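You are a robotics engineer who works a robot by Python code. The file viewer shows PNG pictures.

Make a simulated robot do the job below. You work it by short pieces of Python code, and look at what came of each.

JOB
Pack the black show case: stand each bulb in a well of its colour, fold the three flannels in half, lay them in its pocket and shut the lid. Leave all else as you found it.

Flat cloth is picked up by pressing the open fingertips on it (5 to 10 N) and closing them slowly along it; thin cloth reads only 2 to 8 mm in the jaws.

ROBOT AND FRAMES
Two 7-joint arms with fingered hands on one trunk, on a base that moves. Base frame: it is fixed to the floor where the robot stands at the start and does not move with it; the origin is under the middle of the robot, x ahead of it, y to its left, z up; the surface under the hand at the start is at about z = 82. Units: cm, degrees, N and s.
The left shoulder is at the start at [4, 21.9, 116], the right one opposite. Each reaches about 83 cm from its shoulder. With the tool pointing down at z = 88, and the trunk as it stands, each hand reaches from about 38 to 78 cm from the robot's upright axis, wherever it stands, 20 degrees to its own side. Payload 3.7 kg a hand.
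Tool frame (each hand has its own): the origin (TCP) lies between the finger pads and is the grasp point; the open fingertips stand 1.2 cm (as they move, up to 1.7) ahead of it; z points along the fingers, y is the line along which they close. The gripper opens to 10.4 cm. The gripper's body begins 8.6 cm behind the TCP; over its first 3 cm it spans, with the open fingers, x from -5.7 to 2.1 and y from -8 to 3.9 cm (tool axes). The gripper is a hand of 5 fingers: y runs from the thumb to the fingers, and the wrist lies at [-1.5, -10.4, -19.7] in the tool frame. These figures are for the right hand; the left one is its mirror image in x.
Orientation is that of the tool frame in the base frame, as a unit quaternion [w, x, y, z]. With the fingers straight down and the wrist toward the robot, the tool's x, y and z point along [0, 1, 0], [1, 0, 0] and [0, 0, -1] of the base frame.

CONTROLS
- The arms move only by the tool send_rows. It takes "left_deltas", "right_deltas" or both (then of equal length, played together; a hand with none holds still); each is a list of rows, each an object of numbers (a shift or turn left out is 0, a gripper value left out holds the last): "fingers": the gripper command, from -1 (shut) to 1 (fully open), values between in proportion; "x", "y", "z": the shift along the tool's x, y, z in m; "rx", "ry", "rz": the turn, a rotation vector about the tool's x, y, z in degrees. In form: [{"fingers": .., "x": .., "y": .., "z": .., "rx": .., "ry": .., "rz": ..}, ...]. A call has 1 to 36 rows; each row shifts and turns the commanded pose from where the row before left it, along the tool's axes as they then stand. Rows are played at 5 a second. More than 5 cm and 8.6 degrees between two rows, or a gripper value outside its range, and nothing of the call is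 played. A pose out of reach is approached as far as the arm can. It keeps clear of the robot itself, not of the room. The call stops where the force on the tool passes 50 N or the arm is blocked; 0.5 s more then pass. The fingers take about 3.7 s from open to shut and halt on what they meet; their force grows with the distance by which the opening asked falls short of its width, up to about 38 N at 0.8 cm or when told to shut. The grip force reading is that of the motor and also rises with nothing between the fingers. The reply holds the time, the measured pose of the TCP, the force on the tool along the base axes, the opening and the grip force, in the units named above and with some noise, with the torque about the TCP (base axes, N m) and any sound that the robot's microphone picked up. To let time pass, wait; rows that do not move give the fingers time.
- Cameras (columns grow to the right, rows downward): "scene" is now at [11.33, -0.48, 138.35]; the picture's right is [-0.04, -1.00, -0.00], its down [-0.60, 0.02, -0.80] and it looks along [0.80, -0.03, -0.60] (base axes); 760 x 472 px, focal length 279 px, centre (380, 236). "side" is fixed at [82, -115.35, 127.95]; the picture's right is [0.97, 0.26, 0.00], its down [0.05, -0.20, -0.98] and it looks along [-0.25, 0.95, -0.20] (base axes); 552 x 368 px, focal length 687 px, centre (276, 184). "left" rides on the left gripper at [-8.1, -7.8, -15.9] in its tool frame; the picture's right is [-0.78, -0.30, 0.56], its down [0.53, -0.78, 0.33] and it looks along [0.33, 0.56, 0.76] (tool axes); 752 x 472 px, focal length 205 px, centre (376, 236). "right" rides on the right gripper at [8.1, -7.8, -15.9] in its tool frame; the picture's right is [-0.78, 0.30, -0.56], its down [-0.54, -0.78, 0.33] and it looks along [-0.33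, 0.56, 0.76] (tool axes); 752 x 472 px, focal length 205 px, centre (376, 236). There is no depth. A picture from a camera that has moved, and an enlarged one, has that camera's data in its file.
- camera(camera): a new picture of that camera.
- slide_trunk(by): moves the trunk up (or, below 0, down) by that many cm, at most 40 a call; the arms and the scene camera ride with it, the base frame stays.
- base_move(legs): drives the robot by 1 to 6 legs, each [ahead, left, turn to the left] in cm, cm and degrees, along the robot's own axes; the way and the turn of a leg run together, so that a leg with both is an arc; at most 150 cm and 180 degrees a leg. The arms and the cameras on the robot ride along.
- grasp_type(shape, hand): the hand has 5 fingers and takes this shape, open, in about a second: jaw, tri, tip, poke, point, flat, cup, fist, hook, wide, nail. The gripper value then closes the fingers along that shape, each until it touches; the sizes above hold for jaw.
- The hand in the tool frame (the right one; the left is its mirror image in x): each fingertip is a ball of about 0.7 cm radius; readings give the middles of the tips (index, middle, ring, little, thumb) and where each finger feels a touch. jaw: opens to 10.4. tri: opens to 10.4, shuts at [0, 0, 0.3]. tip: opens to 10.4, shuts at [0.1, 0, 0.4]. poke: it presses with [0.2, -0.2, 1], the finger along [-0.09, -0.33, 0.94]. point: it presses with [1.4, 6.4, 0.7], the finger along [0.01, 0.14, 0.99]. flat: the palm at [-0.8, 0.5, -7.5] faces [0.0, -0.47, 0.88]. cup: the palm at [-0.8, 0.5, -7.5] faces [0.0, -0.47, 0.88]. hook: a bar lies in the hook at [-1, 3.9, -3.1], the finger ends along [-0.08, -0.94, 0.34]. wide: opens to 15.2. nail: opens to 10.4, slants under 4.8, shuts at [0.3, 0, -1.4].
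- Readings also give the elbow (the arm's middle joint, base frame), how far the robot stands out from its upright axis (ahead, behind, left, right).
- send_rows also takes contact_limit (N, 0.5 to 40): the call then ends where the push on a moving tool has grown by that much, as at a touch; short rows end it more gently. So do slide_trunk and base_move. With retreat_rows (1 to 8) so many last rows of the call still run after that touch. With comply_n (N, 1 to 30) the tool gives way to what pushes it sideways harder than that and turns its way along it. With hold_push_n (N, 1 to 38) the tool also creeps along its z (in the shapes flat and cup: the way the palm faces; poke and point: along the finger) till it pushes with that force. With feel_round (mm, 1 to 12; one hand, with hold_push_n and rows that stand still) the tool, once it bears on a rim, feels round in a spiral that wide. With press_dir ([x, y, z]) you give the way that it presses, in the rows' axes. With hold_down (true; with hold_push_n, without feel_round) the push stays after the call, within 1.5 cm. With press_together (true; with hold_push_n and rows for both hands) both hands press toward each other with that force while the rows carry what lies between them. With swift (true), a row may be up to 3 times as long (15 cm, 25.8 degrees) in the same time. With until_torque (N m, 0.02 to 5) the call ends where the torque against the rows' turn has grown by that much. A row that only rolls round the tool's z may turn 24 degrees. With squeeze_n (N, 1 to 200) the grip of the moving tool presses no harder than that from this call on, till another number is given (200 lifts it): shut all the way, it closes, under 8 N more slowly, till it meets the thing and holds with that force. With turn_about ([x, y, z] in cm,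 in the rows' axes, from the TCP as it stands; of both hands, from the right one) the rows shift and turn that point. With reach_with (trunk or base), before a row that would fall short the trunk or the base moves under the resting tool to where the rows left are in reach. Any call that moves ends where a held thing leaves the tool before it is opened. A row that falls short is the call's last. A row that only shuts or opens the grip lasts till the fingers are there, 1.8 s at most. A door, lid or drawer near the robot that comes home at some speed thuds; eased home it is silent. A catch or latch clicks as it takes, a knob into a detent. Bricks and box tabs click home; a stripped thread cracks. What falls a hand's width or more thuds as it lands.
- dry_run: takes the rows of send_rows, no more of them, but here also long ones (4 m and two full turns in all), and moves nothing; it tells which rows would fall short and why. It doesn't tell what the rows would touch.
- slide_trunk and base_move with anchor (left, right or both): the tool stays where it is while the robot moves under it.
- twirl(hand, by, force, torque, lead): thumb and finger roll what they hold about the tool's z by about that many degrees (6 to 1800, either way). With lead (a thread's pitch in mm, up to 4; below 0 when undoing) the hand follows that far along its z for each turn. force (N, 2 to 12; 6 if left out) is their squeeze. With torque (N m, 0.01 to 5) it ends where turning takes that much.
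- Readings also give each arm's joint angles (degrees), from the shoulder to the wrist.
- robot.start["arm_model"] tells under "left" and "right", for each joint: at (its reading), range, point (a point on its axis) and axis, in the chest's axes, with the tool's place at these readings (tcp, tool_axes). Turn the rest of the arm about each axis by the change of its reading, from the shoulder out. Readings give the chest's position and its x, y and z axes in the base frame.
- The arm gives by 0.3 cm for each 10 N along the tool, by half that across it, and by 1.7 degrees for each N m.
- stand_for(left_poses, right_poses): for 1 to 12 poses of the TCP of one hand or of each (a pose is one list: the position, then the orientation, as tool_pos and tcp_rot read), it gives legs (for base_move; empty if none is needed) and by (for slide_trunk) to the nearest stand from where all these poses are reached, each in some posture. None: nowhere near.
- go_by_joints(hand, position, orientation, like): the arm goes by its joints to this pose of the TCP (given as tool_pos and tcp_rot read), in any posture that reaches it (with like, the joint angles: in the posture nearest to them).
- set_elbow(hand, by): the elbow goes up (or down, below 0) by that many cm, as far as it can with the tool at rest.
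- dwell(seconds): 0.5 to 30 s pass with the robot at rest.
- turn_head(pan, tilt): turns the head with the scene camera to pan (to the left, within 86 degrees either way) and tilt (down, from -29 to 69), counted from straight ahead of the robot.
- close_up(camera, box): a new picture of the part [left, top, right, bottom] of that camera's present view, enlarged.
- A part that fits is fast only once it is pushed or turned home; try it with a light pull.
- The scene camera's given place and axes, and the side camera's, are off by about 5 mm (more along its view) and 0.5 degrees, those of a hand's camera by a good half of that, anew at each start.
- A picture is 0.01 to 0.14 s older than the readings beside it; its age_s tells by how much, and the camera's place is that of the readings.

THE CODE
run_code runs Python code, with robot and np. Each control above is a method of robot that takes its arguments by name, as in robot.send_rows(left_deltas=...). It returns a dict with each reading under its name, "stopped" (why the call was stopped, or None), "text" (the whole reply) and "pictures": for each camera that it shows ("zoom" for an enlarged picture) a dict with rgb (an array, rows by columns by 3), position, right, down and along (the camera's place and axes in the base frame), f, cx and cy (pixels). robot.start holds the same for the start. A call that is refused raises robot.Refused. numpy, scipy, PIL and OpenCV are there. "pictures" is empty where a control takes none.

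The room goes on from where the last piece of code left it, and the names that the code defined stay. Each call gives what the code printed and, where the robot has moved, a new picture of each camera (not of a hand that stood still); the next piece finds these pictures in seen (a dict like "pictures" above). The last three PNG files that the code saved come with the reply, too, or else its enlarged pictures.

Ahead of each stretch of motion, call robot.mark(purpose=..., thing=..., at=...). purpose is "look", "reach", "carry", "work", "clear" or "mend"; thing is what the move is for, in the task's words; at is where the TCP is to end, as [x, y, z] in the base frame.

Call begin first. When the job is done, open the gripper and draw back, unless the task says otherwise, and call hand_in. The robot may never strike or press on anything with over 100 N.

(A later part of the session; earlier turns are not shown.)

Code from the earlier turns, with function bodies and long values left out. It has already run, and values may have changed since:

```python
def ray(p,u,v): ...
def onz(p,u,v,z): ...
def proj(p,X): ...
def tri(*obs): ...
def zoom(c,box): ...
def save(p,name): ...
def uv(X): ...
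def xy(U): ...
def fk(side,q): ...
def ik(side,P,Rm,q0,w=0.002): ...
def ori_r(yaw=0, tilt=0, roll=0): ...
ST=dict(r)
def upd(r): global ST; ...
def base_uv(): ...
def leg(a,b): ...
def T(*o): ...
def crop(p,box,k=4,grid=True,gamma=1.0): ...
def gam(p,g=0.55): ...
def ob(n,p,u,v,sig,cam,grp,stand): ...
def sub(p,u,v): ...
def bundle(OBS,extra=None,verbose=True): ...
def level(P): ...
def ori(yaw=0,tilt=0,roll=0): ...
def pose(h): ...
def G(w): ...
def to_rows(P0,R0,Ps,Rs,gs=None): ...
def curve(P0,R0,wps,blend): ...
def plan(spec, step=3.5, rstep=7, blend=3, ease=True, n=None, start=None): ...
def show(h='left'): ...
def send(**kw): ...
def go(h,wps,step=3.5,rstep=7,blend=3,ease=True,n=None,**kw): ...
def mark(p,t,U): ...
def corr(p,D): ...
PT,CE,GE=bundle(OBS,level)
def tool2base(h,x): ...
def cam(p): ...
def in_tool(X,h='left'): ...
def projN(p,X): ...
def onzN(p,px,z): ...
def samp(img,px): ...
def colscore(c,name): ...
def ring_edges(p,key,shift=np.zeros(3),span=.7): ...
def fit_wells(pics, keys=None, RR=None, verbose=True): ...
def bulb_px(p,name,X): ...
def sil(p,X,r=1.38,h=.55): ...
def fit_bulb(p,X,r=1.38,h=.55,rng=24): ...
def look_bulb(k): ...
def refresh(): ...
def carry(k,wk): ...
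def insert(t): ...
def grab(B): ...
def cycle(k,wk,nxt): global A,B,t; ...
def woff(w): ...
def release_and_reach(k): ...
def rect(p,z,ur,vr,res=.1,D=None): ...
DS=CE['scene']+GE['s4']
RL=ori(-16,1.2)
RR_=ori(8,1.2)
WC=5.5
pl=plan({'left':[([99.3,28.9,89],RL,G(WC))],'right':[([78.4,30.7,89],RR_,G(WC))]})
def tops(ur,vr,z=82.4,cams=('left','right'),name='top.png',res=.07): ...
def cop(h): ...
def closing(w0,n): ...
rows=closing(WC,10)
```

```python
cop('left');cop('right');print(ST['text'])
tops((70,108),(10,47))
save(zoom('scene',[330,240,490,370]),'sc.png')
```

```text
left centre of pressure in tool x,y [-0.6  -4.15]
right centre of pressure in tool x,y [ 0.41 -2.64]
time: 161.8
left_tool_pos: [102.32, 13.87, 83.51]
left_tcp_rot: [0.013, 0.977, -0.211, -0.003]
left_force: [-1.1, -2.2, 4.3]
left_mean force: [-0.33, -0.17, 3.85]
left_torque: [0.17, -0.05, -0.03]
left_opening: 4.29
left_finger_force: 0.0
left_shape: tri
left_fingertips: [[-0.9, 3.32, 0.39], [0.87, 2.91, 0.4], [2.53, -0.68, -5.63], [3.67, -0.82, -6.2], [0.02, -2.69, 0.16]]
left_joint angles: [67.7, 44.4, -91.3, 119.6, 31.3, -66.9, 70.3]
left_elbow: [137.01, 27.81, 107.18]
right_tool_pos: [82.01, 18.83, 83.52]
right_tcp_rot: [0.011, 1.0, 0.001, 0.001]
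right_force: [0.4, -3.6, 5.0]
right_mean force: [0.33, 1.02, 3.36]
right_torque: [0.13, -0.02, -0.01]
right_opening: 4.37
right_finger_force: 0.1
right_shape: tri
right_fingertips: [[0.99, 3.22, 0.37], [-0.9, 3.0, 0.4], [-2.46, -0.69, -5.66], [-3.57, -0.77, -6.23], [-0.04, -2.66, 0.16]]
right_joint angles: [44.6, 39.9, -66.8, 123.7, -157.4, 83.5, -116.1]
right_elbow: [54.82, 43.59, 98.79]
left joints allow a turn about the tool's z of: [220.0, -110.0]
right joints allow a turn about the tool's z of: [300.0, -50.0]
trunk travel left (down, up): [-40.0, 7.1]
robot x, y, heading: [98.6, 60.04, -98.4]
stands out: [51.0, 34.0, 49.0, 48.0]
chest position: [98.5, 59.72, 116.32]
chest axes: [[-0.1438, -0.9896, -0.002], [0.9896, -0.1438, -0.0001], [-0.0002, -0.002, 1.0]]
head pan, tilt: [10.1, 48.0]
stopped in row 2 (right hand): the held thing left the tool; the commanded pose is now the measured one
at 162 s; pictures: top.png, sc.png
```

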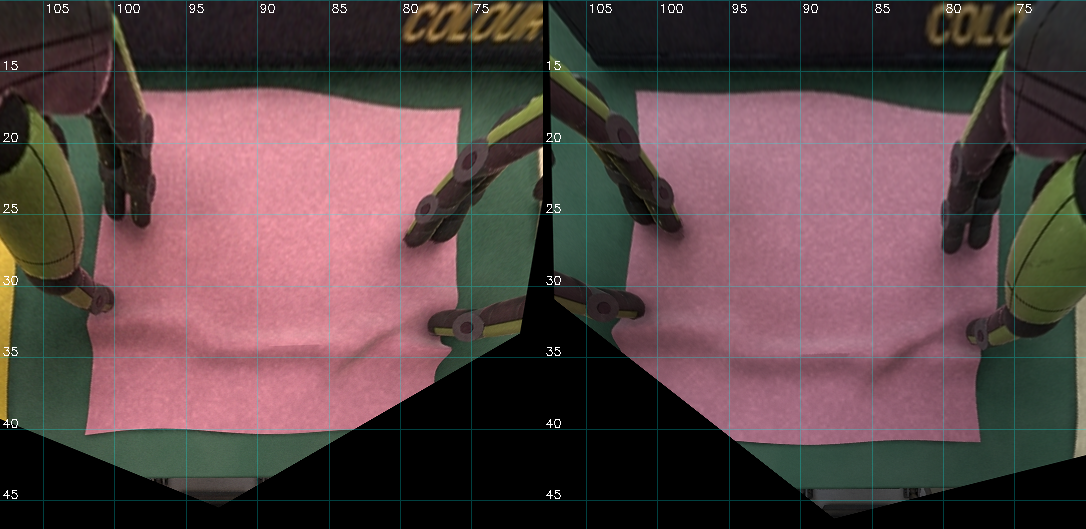

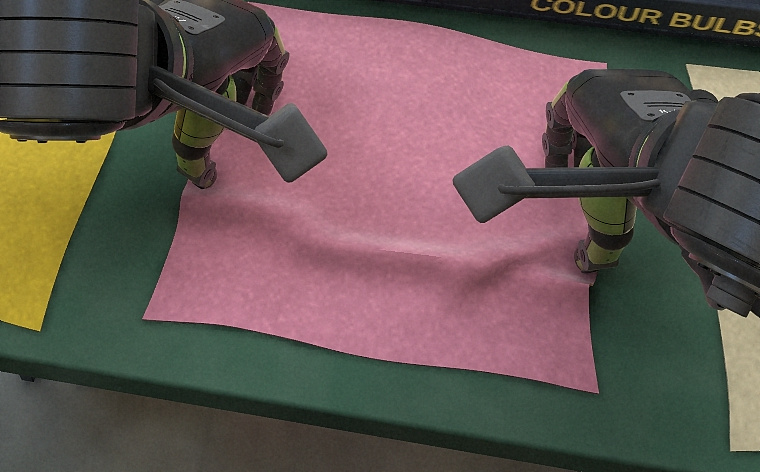

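```python
rows=[dict(rx=1.2,y=-.001),dict(rx=1.0,y=-.001),{},{}]
send(left_deltas=rows,right_deltas=rows,hold_push_n=7);cop('left');cop('right')
rows=closing(4.3,9)
send(left_deltas=rows,right_deltas=rows,hold_push_n=7);cop('left');cop('right')
print(ST['left_fingertips'],ST['right_fingertips'])
z1=zoom('left',[320,180,520,380]);z2=zoom('right',[230,180,430,380])
```

```text
left t 163.6 P [99.3  28.48 83.55] ytr [-16.17  -0.     0.  ] F [-0.11 -3.45  6.5 ] open 4.67 gf 0.0 stop None
right t 163.6 P [78.45 30.52 83.53] ytr [ 8.2  -0.23  0.23] F [ 0.48 -2.66  7.5 ] open 4.51 gf 0.1 stop None
   > left_mean force: [-0.61, -3.69, 6.3]
   > right_mean force: [0.16, -2.4, 6.45]
   > left joints allow a turn about the tool's z of: [220.0, -110.0]
   > right joints allow a turn about the tool's z of: [40.0, -50.0]
left centre of pressure in tool x,y [-0.04  1.03]
right centre of pressure in tool x,y [-1.07  2.39]
left t 182.5 P [99.36 28.47 83.45] ytr [-16.15  -0.25   0.06] F [ 0.5  -3.46  7.1 ] open 0.0 gf 30.2 stop None
right t 182.5 P [78.44 30.58 83.47] ytr [ 8.2  -0.46  0.34] F [-0.59 -1.5   8.1 ] open 0.24 gf 29.7 stop None
   > left_mean force: [-0.8, -2.09, 6.88]
   > right_mean force: [0.35, -1.44, 7.0]
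   > left joints allow a turn about the tool's z of: [220.0, -110.0]
   > right joints allow a turn about the tool's z of: [40.0, -50.0]
left centre of pressure in tool x,y [-1.62 -0.5 ]
right centre of pressure in tool x,y [0.13 0.74]
[[-0.9, 0.94, 0.34], [1.01, -0.71, -0.31], [2.35, -0.74, -5.83], [3.54, -0.77, -6.46], [-0.06, 1.28, -0.41]] [[0.73, 0.7, 0.45], [-1.01, 0.57, 0.17], [-2.58, -0.4, -6.5], [-3.63, -0.61, -7.11], [0.1, 0.2, -0.23]]
at 183 s; pictures: scene, right, left, side, 158_zoom.png, 159_zoom.png
```

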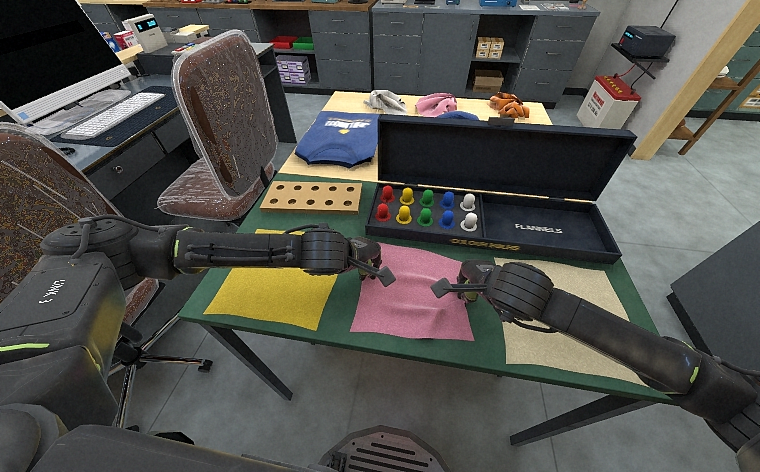

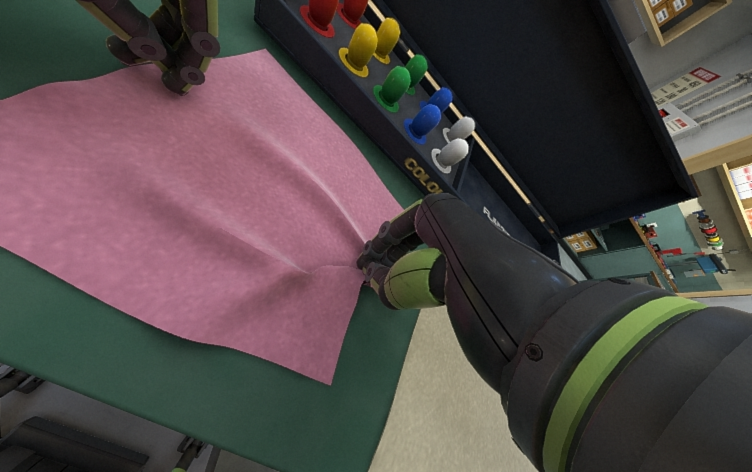

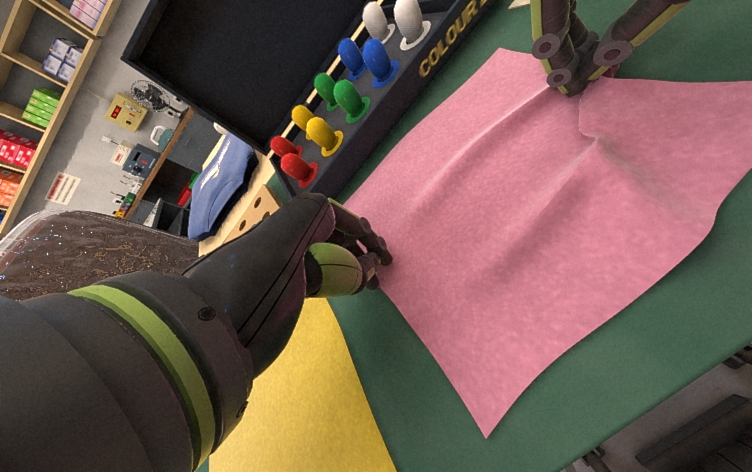

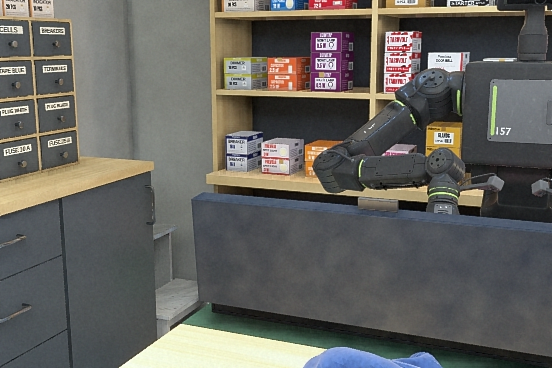

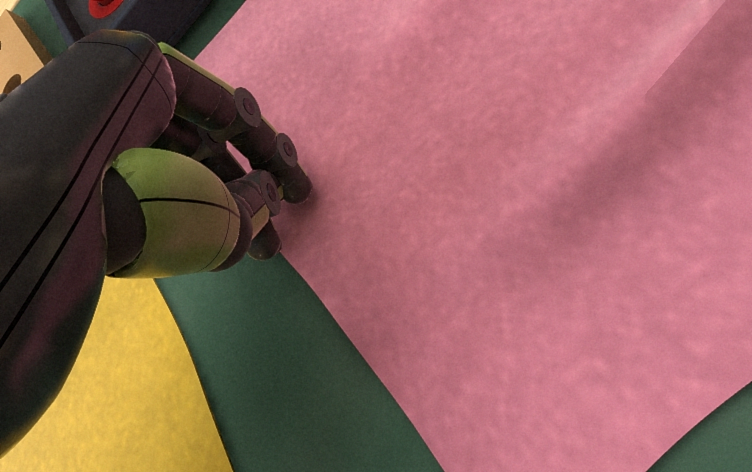

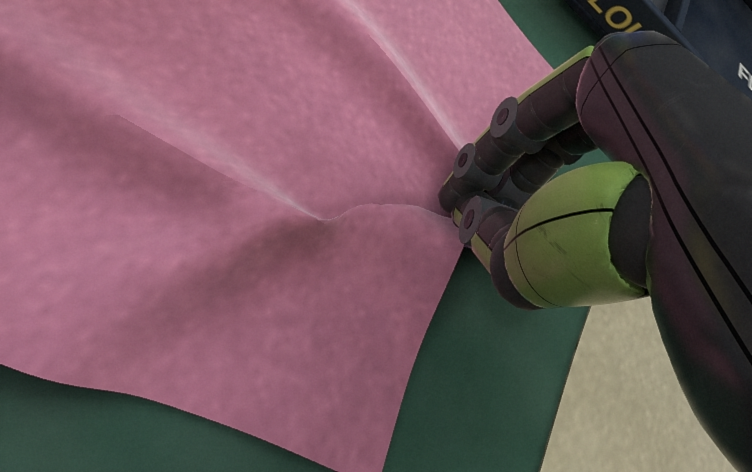

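```python
tops((70,108),(10,47))
save(gam(zoom('left',[500,10,680,160]),.7),'a.png')
save(np.hstack([gam(zoom('right',[110,0,260,140]),.7)[:,100:650],gam(zoom('right',[320,220,420,320]),.7)[:,100:650]]),'b.png')
```

```text
at 183 s; pictures: top.png, a.png, b.png
```

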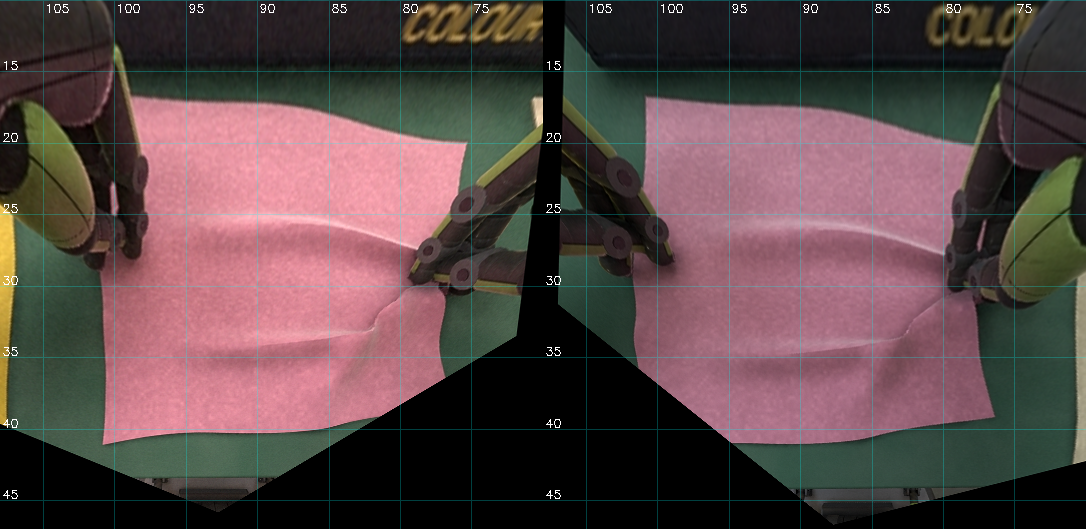

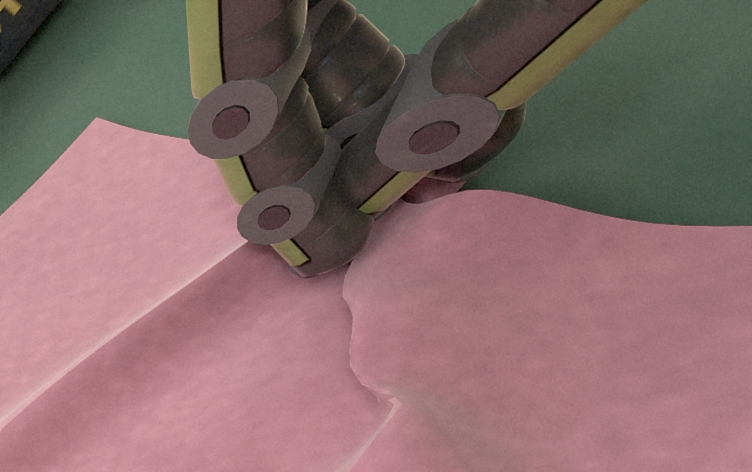

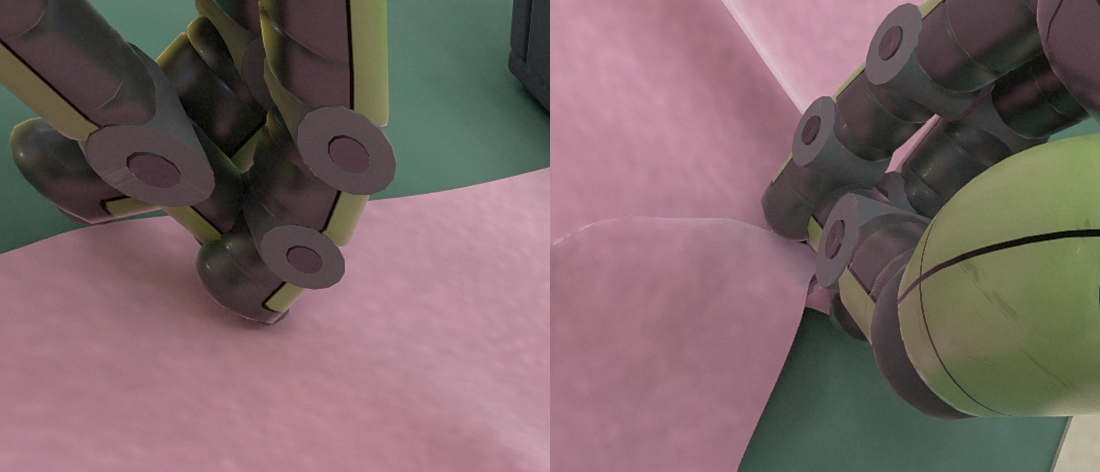

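```python
mark('mend','pink flannel',[96.9,28.8,83.5])
RL=ori(-21,0)
go('left',[([99.0,28.6,86],ori(-17,0),G(2))],step=1.5,squeeze_n=12)
r=upd(robot.grasp_type(shape='jaw',hand='left'))
pl=plan({'left':[([96.9,28.8,85.6],RL,G(6)),([96.9,28.8,84.2],RL,G(6))]},step=.6,rstep=3,blend=1)
print(len(pl['left_deltas']),robot.dry_run(**pl)['text'])
send(**pl);T0=np.array(ST['left_torque']);print(T0,ST['left_fingertips'])
send(left_deltas=[{}]*5,hold_push_n=7);cop('left');print(ST['left_torque'],ST['left_fingertips'])
z1=zoom('left',[320,180,520,380])
```

```text
left t 184.8 P [99.12 28.87 85.74] ytr [-16.87  -0.52   0.24] F [ 0.09 -0.59  0.4 ] open 1.84 gf 0.0 stop None
   > left joints allow a turn about the tool's z of: [220.0, -110.0]
8 every row is in reach
left fingertips at the last pose, as now bent (base frame): [[96.8, 10.2, 83.8], [98.0, 9.0, 83.8], [99.6, 8.5, 84.1], [101.1, 7.7, 86.0], [102.9, 19.8, 84.0]]
left t 188.0 P [96.87 28.82 84.16] ytr [-20.98  -0.22  -0.06] F [ 0.48 -0.54  0.5 ] open 5.99 gf 0.0 stop None
   > left joints allow a turn about the tool's z of: [210.0, -120.0]
[ 0.13  0.03 -0.05] [[-0.67, 3.67, 0.47], [1.09, 3.71, 0.43], [2.71, 3.82, 0.0], [4.25, 4.03, -1.15], [-0.04, -3.81, 0.3]]
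left t 189.1 P [96.85 28.67 83.5 ] ytr [-20.98   0.36  -0.02] F [0.98 0.24 6.5 ] open 5.97 gf 0.0 stop None
   > left_mean force: [0.37, -0.53, 2.43]
   > right_mean force: [-0.03, -3.37, 7.48]
   > left joints allow a turn about the tool's z of: [210.0, -120.0]
left centre of pressure in tool x,y [-0.18  0.63]
[-0.03, 0.03, -0.01] [[-0.67, 3.67, 0.47], [1.09, 3.71, 0.43], [2.71, 3.82, 0.0], [4.25, 4.03, -1.15], [-0.04, -3.81, 0.3]]
at 189 s; pictures: scene, left, side, 171_zoom.png
```

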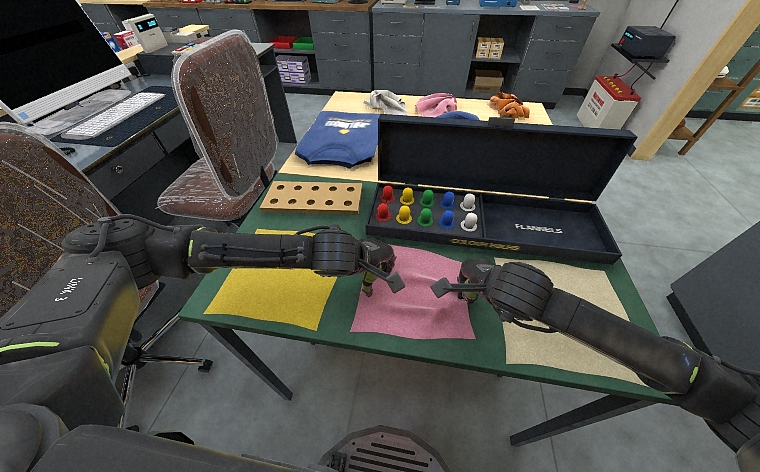

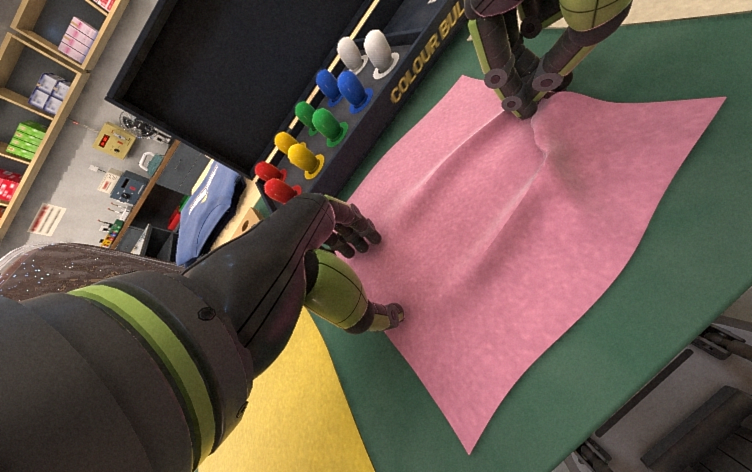

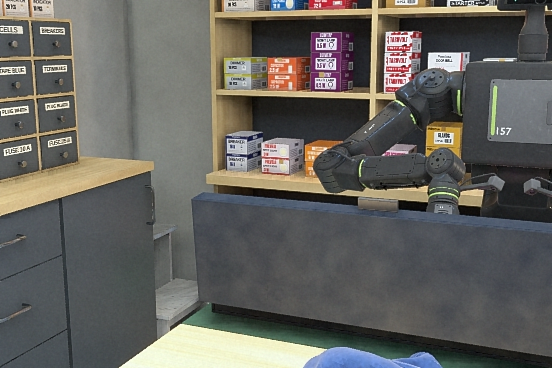

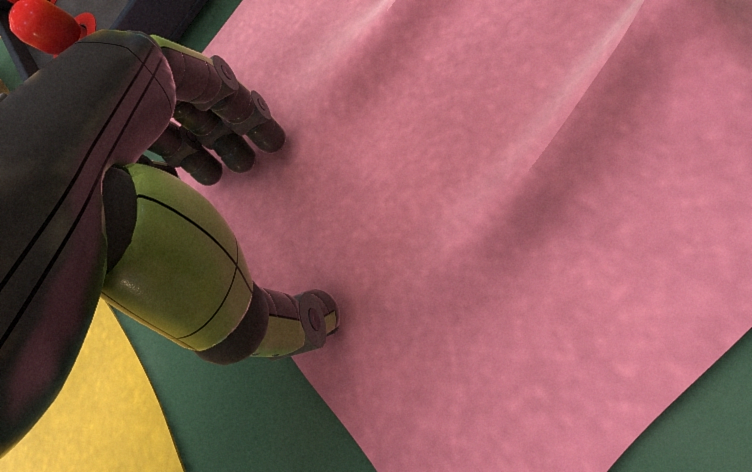

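```python
def closing(w0,stp=.42):
    ws=list(np.arange(w0-stp,1.3,-stp))
    return [dict(fingers=G(w),z=2e-5) for w in ws]+[dict(fingers=-1,z=2e-5)]+[{}]*5
send(left_deltas=closing(6),hold_push_n=7,squeeze_n=15);cop('left');print(ST['left_fingertips'])
z1=zoom('left',[320,180,520,380]);z2=zoom('right',[130,0,330,160]);tops((70,108),(10,47));save(z1,'a.png');save(gam(z2,.7),'b.png')
```

```text
left t 194.4 P [96.71 28.47 83.42] ytr [-20.87   0.72  -0.05] F [-1.06 -4.6   7.6 ] open 1.0 gf 15.2 stop None
   > left_mean force: [-1.09, -2.66, 6.63]
   > right_mean force: [0.22, -3.62, 7.56]
   > left joints allow a turn about the tool's z of: [210.0, -120.0]
left centre of pressure in tool x,y [-0.77  1.34]
[[-0.64, 1.32, 0.35], [1.07, 1.0, 0.32], [2.69, 1.03, 0.01], [4.33, 1.09, -1.15], [-0.11, 0.5, -0.25]]
at 194 s; pictures: scene, left, side, top.png, a.png, b.png
```

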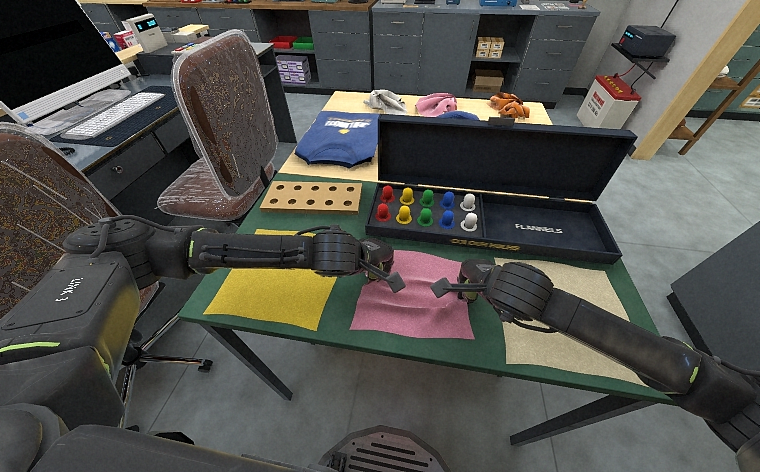

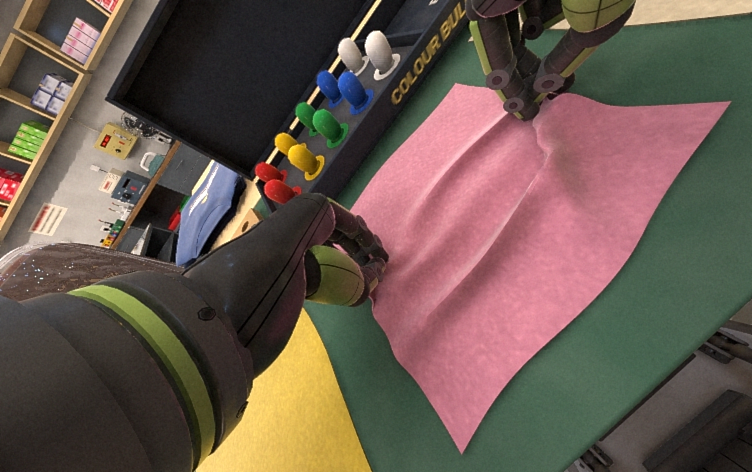

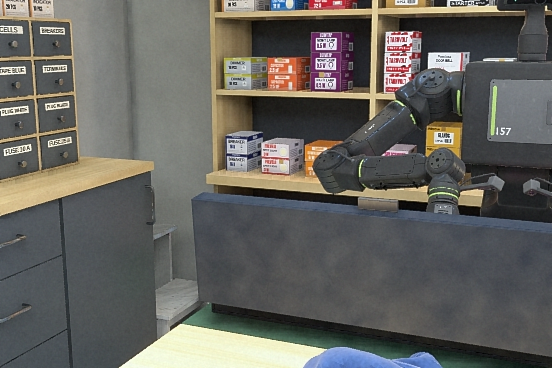

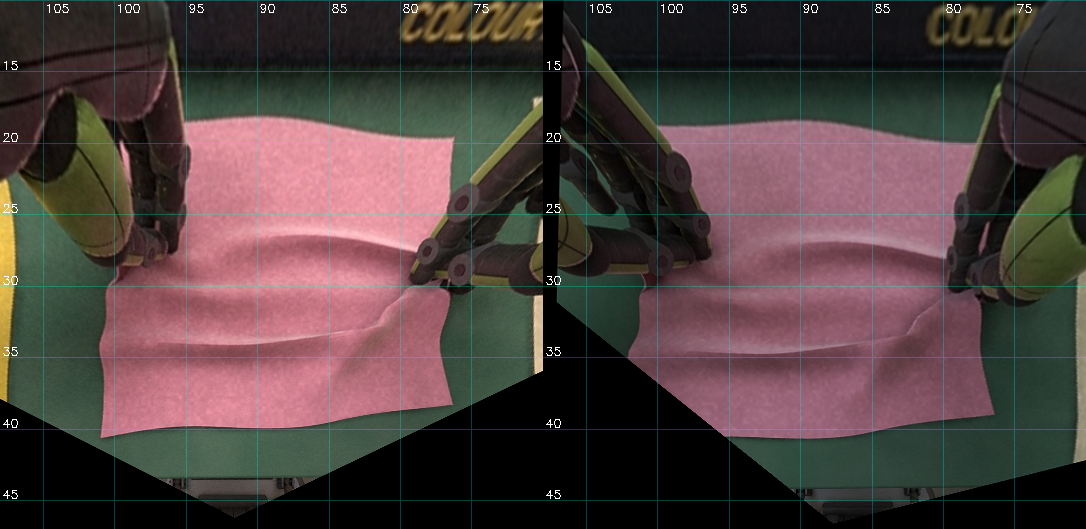

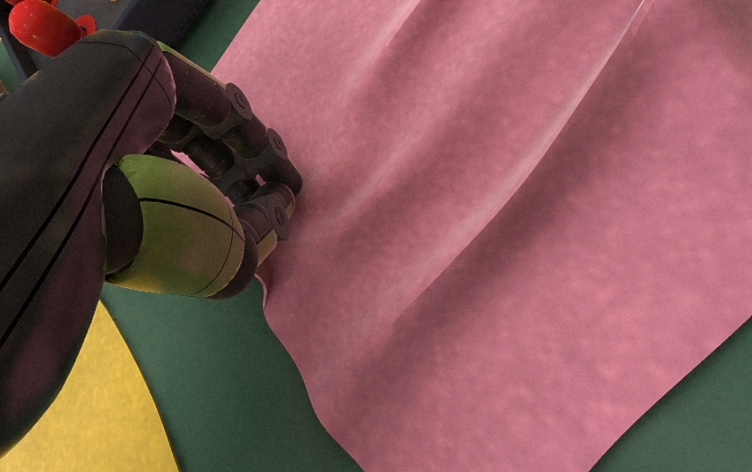

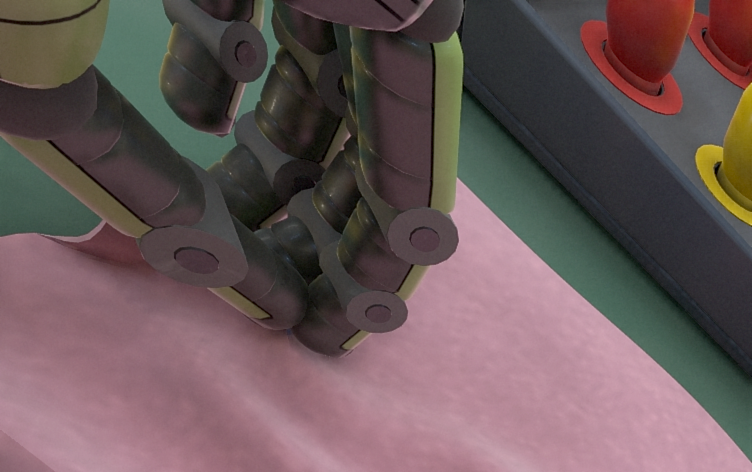

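```python
PL,RL=pose('left');PR,RR_=pose('right')
mark('work','pink flannel',PL+[0,1,4])
send(**plan({'left':[(PL+[0,.7,4],RL)],'right':[(PR+[0,.7,4],RR_)]},step=1.0))
print(ST['left_fingertips'],ST['right_fingertips'])
z2=zoom('right',[130,0,330,160]);z1=zoom('left',[460,10,660,170]);save(gam(z1,.7),'a.png');save(gam(z2,.7),'b.png')
```

```text
left t 195.6 P [96.83 29.15 85.14] ytr [-20.98  -0.11  -0.03] F [-0.04 -0.41  0.3 ] open 0.81 gf 14.8 stop stopped in row 4 (right hand): the held thing left the tool; the commanded pose is now the measured one
right t 195.6 P [78.4 31.2 85.3] ytr [ 8.32 -0.92  0.23] F [ 0.44 -0.24 -0.5 ] open 0.0 gf 29.9 stop stopped in row 4 (right hand): the held thing left the tool; the commanded pose is now the measured one
   > left joints allow a turn about the tool's z of: [220.0, -110.0]
   > right joints allow a turn about the tool's z of: [300.0, -50.0]
   > stopped in row 4 (right hand): the held thing left the tool; the commanded pose is now the measured one
[[-0.56, 1.04, 0.28], [1.11, 0.94, 0.19], [2.66, 0.81, 0.0], [4.18, 1.0, -1.23], [-0.02, 0.49, -0.27]] [[0.8, 0.51, 0.4], [-1.04, -0.85, -0.42], [-2.58, -0.4, -6.5], [-3.63, -0.61, -7.11], [-0.04, 0.82, -0.31]]
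at 196 s; pictures: scene, right, left, side, a.png, b.png
```

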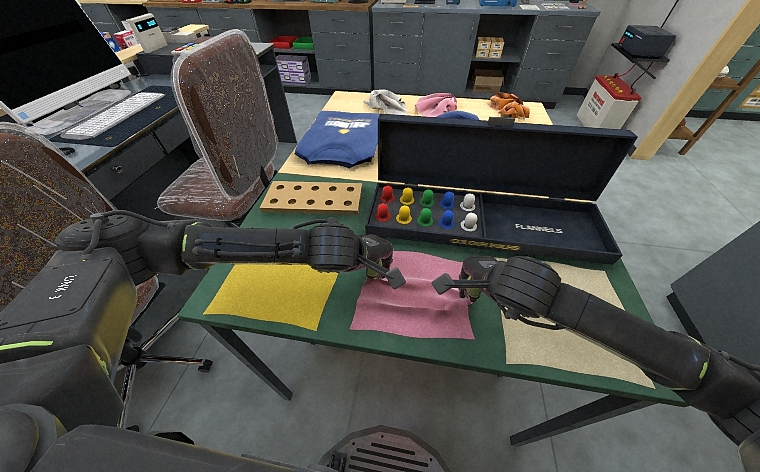

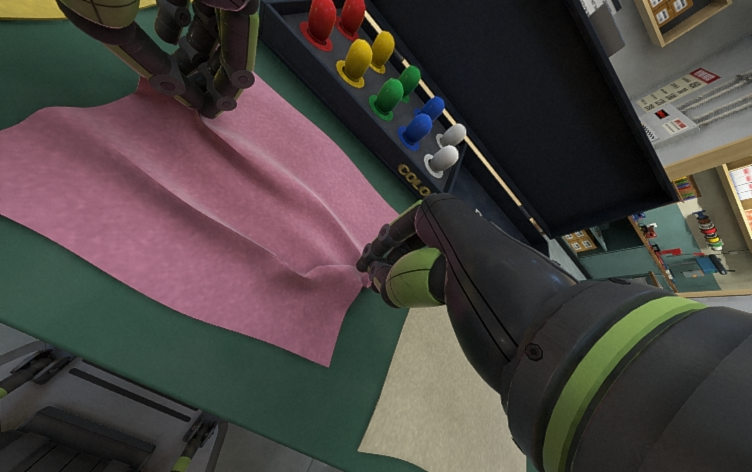

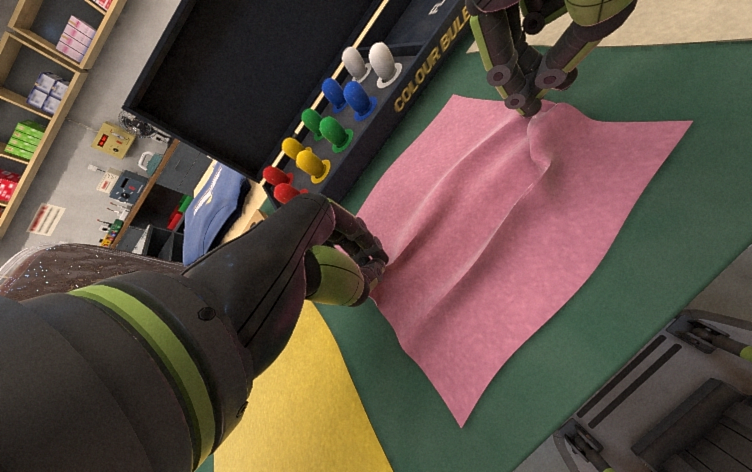

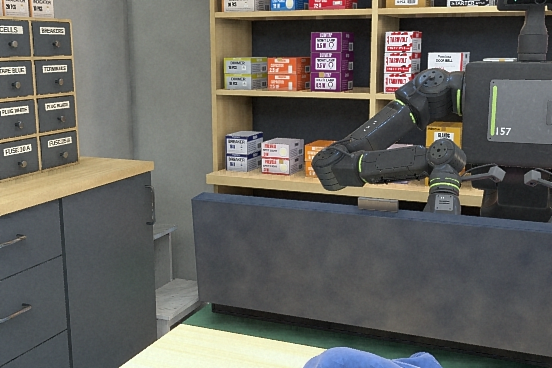

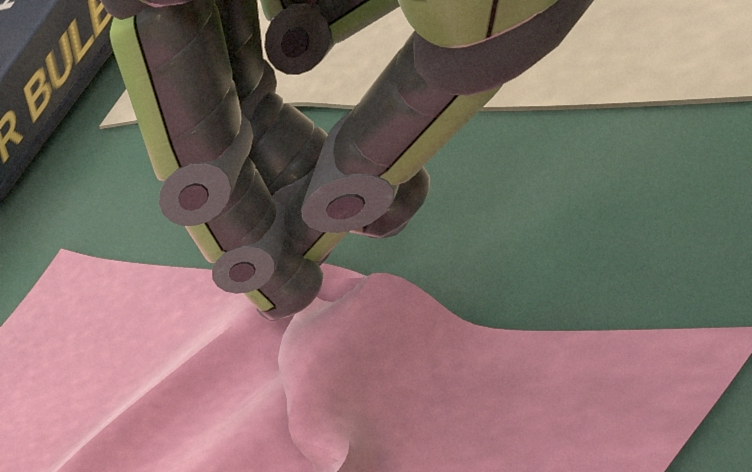

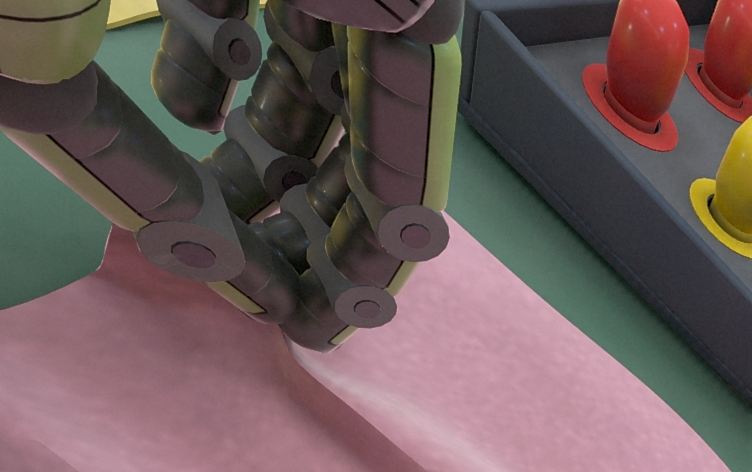

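```python
tops((70,108),(10,47),z=82.6)
save(gam(zoom('right',[250,180,450,380]),.8),'a.png');save(zoom('left',[420,60,700,260]),'b.png')
```

```text
at 196 s; pictures: top.png, a.png, b.png
```

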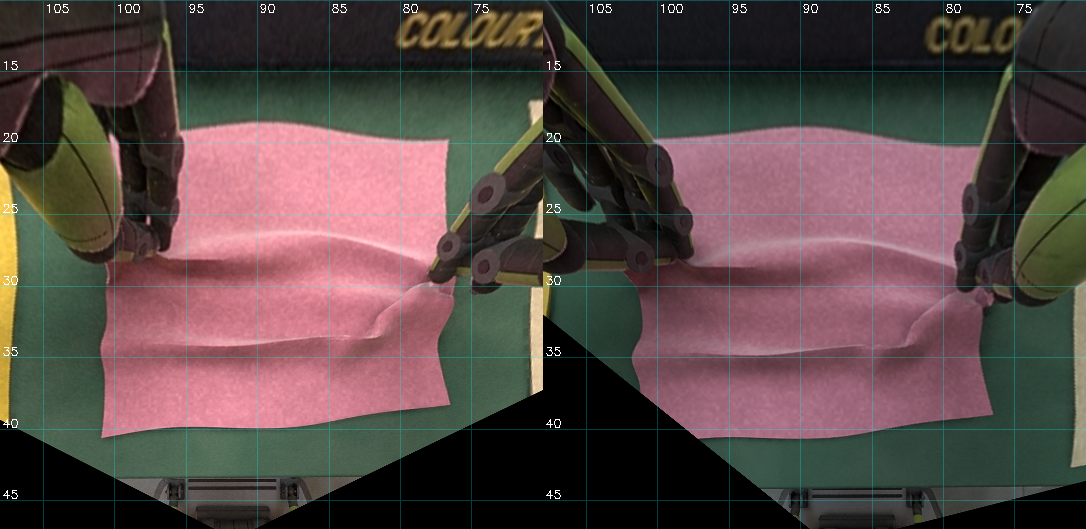

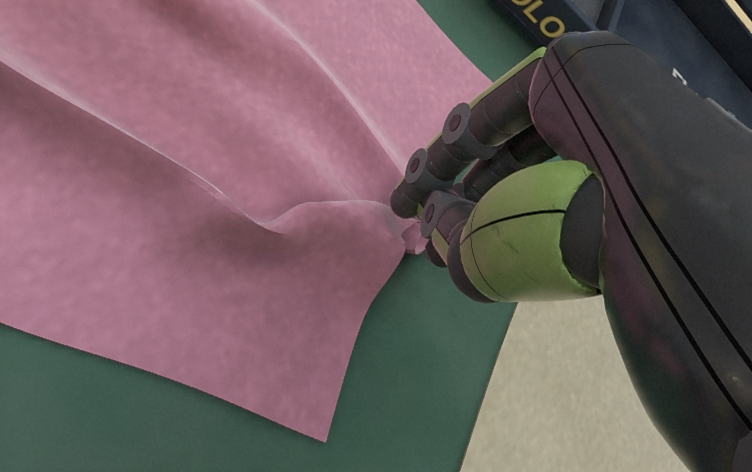

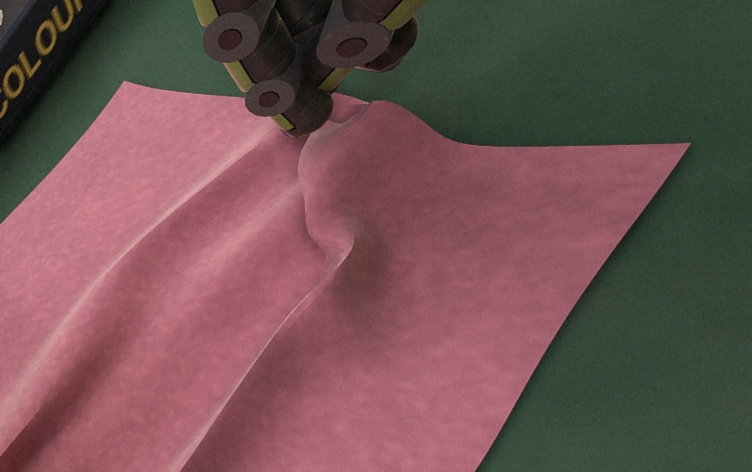

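```python
mark('mend','pink flannel',[81.1,36.8,84])
r=upd(robot.grasp_type(shape='jaw',hand='right'))
RS=ori(24,9)
pl=plan({'right':[([81.1,32.9,85.9],RS,G(5.5)),([81.1,33.0,84.5],RS,G(5.5))]},step=.7,rstep=3,blend=1)
print(robot.dry_run(**pl)['text'])
send(**pl,squeeze_n=15)
P,R=pose('right');d=R.T@np.array([0,.6,0])/100;dn=R.T@np.array([0,0,-1.])
send(right_deltas=[{}]*4+[dict(x=float(d[0]),y=float(d[1]),z=float(d[2]))]*7,hold_push_n=4,press_dir=[float(x) for x in dn])
tops((70,108),(10,47),z=82.5)
```

```text
every row is in reach
right fingertips at the last pose, as now bent (base frame): [[87.3, 15.7, 85.1], [85.5, 15.1, 85.0], [83.9, 14.9, 85.3], [82.3, 15.1, 87.0], [83.4, 26.5, 83.4]]
right t 199.3 P [81.14 32.97 84.51] ytr [24.14  9.01 -0.22] F [ 0.57 -0.42 -0.1 ] open 5.51 gf 0.1 stop None
   > right joints allow a turn about the tool's z of: [0.0, -40.0]
right t 201.0 P [81.09 33.93 84.04] ytr [24.02  9.01 -0.21] F [-0.05 -2.43  2.1 ] open 5.37 gf 0.1 stop None
   > right hand out of reach, approached as far as the arm can: row 6 (row 6: joint 5 at its end (1 is at the shoulder); short by 0.2 cm and 0.0 degrees)
   > right joints allow a turn about the tool's z of: [0.0, -50.0]
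at 201 s; pictures: scene, right, side, top.png
```

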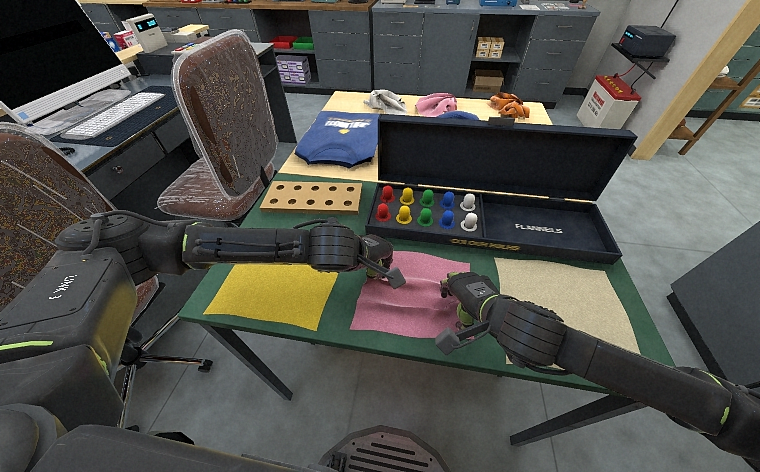

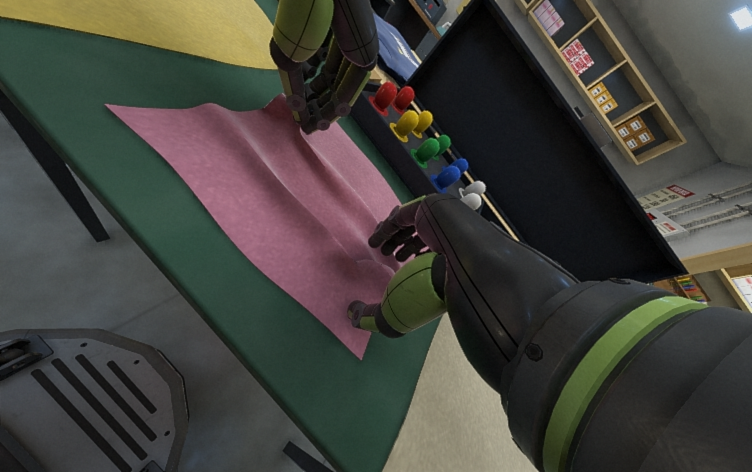

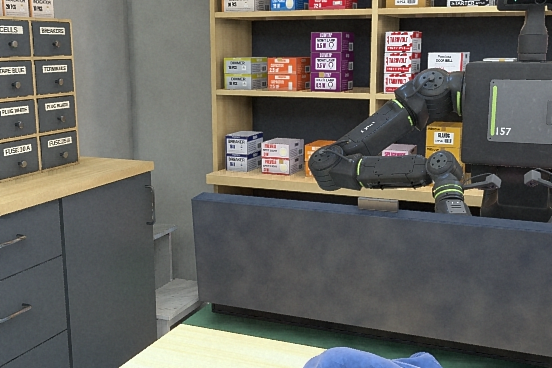

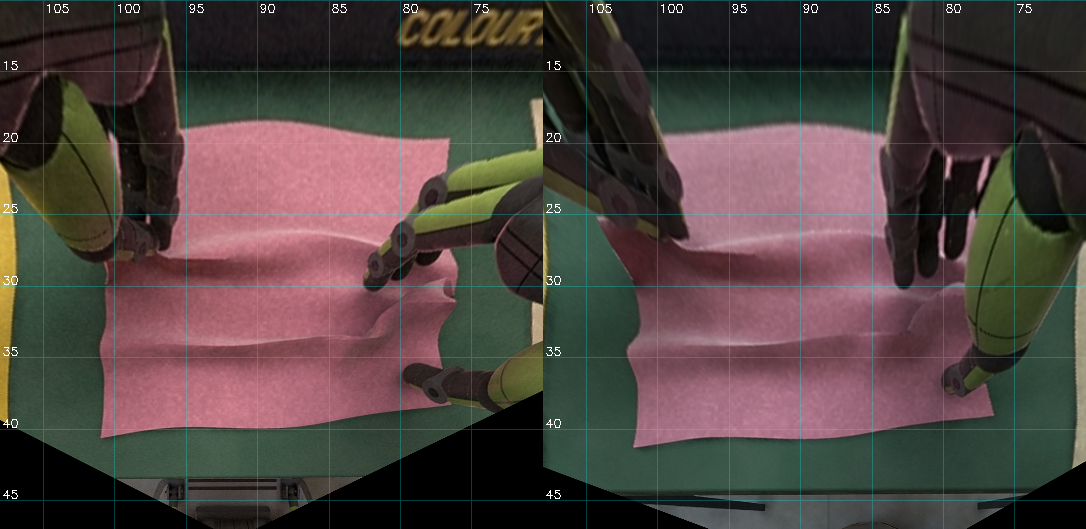

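```python
qL=np.array(ST['left_joint angles']);qR=np.array(ST['right_joint angles']);print(qL,qR)
def mir(q): return np.array(q)
for v0 in (84,87):
  print('v0',v0)
  for nm,(lat,v,z,yaw,tilt) in dict(pinch=(9.7,21,83.4,16,0),top=(9.7,27,100,16,0),mid=(9.7,37,94,16,0),lay=(9.7,42,84.5,16,0),lay15=(9.7,42,84.5,16,15),re=(9.7,33,83.8,16,0)).items():
    a,e=ik('left',np.array([v0-v,lat,z-116]),ori_r(-yaw,tilt),qL);b,e2=ik('right',np.array([v0-v,-lat,z-116]),ori_r(yaw,tilt),np.array([65,40,-85,110,-145,70,-115]))
    print(' ',nm,a.round(0),round(e,2),b.round(0),round(e2,2),fk('right',b)[2][3]+[0,0,116])
z1=zoom('left',[480,30,720,200])
save(gam(zoom('left',[450,20,752,210]),.7),'a.png')
```

```text
[ 68.7  41.3 -88.8 119.8  36.6 -68.8  65.3] [  41.7   44.6  -71.2  131.8 -164.5   72.  -122. ]
v0 84
  pinch [ 72.  25. -84.  71.  53. -52.  39.] 0.0 [  70.   25.  -81.   71. -129.   54. -142.] 0.0 [ 31.62 -33.45 106.33]
  top [ 85.  33. -77.  94.  61. -74.  45.] 0.0 [  83.   33.  -73.   94. -121.   76. -136.] 0.0 [ 31.15 -37.57 113.17]
  mid [ 79.  42. -82. 119.  51. -76.  62.] 0.0 [  76.   42.  -78.  119. -130.   78. -120.] 0.0 [ 27.92 -41.6  110.43]
  lay [ 67.  44. -89. 124.  33. -73.  71.] 0.0 [  63.   44.  -85.  125. -148.   74. -111.] 0.0 [ 25.39 -42.49 105.51]
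  lay15 [ 58.  48. -90. 130.   7. -70.  79.] 0.0 [  72.   47. -101.  129. -161.   67.  -97.] 2.1 [ 25.74 -43.52 108.84]
  re [ 70.  38. -88. 105.  40. -63.  60.] 0.0 [  67.   38.  -84.  105. -140.   64. -122.] 0.0 [ 27.82 -39.92 106.08]
v0 87
  pinch [ 72.  20. -82.  60.  56. -50.  31.] 0.0 [  70.   20.  -78.   60. -126.   52. -150.] 0.0 [ 32.57 -30.87 106.34]
  top [ 85.  30. -76.  86.  62. -72.  40.] 0.0 [  83.   30.  -72.   86. -120.   74. -141.] 0.0 [ 32.02 -35.96 113.22]
  mid [ 79.  40. -82. 112.  52. -74.  58.] 0.0 [  76.   40.  -78.  112. -129.   75. -124.] 0.0 [ 28.63 -40.71 110.5 ]
  lay [ 68.  42. -88. 118.  36. -70.  68.] 0.0 [  65.   43.  -85.  119. -145.   71. -114.] 0.0 [ 26.17 -41.83 105.87]
  lay15 [ 59.  46. -89. 125.  10. -66.  77.] 0.0 [  66.   47.  -92.  124. -161.   64. -104.] 1.53 [ 24.97 -43.46 106.67]
  re [ 71.  36. -87.  97.  43. -60.  56.] 0.0 [  68.   36.  -83.   98. -138.   61. -126.] 0.0 [ 28.76 -38.71 106.26]
at 201 s; pictures: a.png
```

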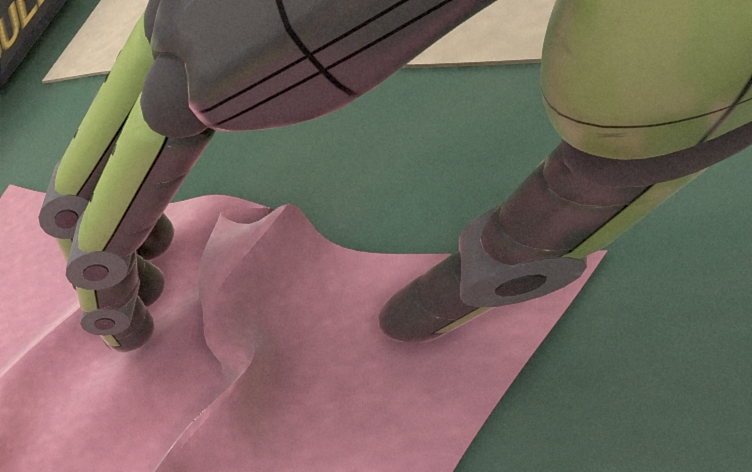

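```python
PL,RL=pose('left');PR,RR_=pose('right')
mark('mend','pink flannel',[98,22,87])
send(left_deltas=[dict(fingers=G(5))])
RL=ori(-16,0);RR_=ori(16,0);WC=6
send(**plan({'left':[(PL+[0,0,2],None,G(WC)),([98,23,88],RL,G(WC))],'right':[(PR+[0,-.5,3],None,G(WC)),([79.5,23.5,88],RR_,G(WC))]},step=2.5,blend=2))
r=upd(robot.base_move(legs=[leg(base_uv(),[89,85,-90])],anchor='both'));print(r['stopped'],base_uv(),r['right_elbow'],r['right_joint angles'])
if r['right_elbow'][2]<104:
    r=upd(robot.set_elbow(hand='right',by=float(107-r['right_elbow'][2])));print(r['right_elbow'],r['right_joint angles'])
show('left');show('right')
tops((70,108),(10,47),z=82.5)
```

```text
left t 202.2 P [96.83 29.12 85.1 ] ytr [-20.98  -0.25   0.05] F [-0.04 -0.41  0.4 ] open 4.89 gf 0.0 stop None
   > left_mean force: [-0.25, -0.45, 0.38]
   > right_mean force: [-0.12, -2.73, 2.91]
   > left joints allow a turn about the tool's z of: [220.0, -110.0]
left t 204.1 P [98.02 22.97 88.08] ytr [-16.04  -0.02   0.11] F [-0.07 -0.21  0.5 ] open 6.02 gf 0.0 stop None
right t 204.1 P [79.46 23.69 87.72] ytr [15.77 -0.09  0.35] F [ 0.42 -0.14 -0.4 ] open 6.08 gf 0.0 stop None
   > left joints allow a turn about the tool's z of: [200.0, -130.0]
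   > right joints allow a turn about the tool's z of: [310.0, -30.0]
None [ 88.95  84.89 -90.  ] [61.5, 45.9, 104.81] [65.1, 26.9, -66.9, 81.8, -134.6, 66.1, -143.8]
left t 207.1 P [97.95 22.94 87.96] ytr [-16.04  -0.02   0.11] F [ 0.14 -0.28  0.5 ] open 6.02 gf 0.1 stop None
right t 207.1 P [79.45 23.61 87.72] ytr [15.88  0.02  0.23] F [ 0.41 -0.04 -0.4 ] open 6.08 gf 0.0 stop None
at 207 s; pictures: scene, right, left, side, top.png
```

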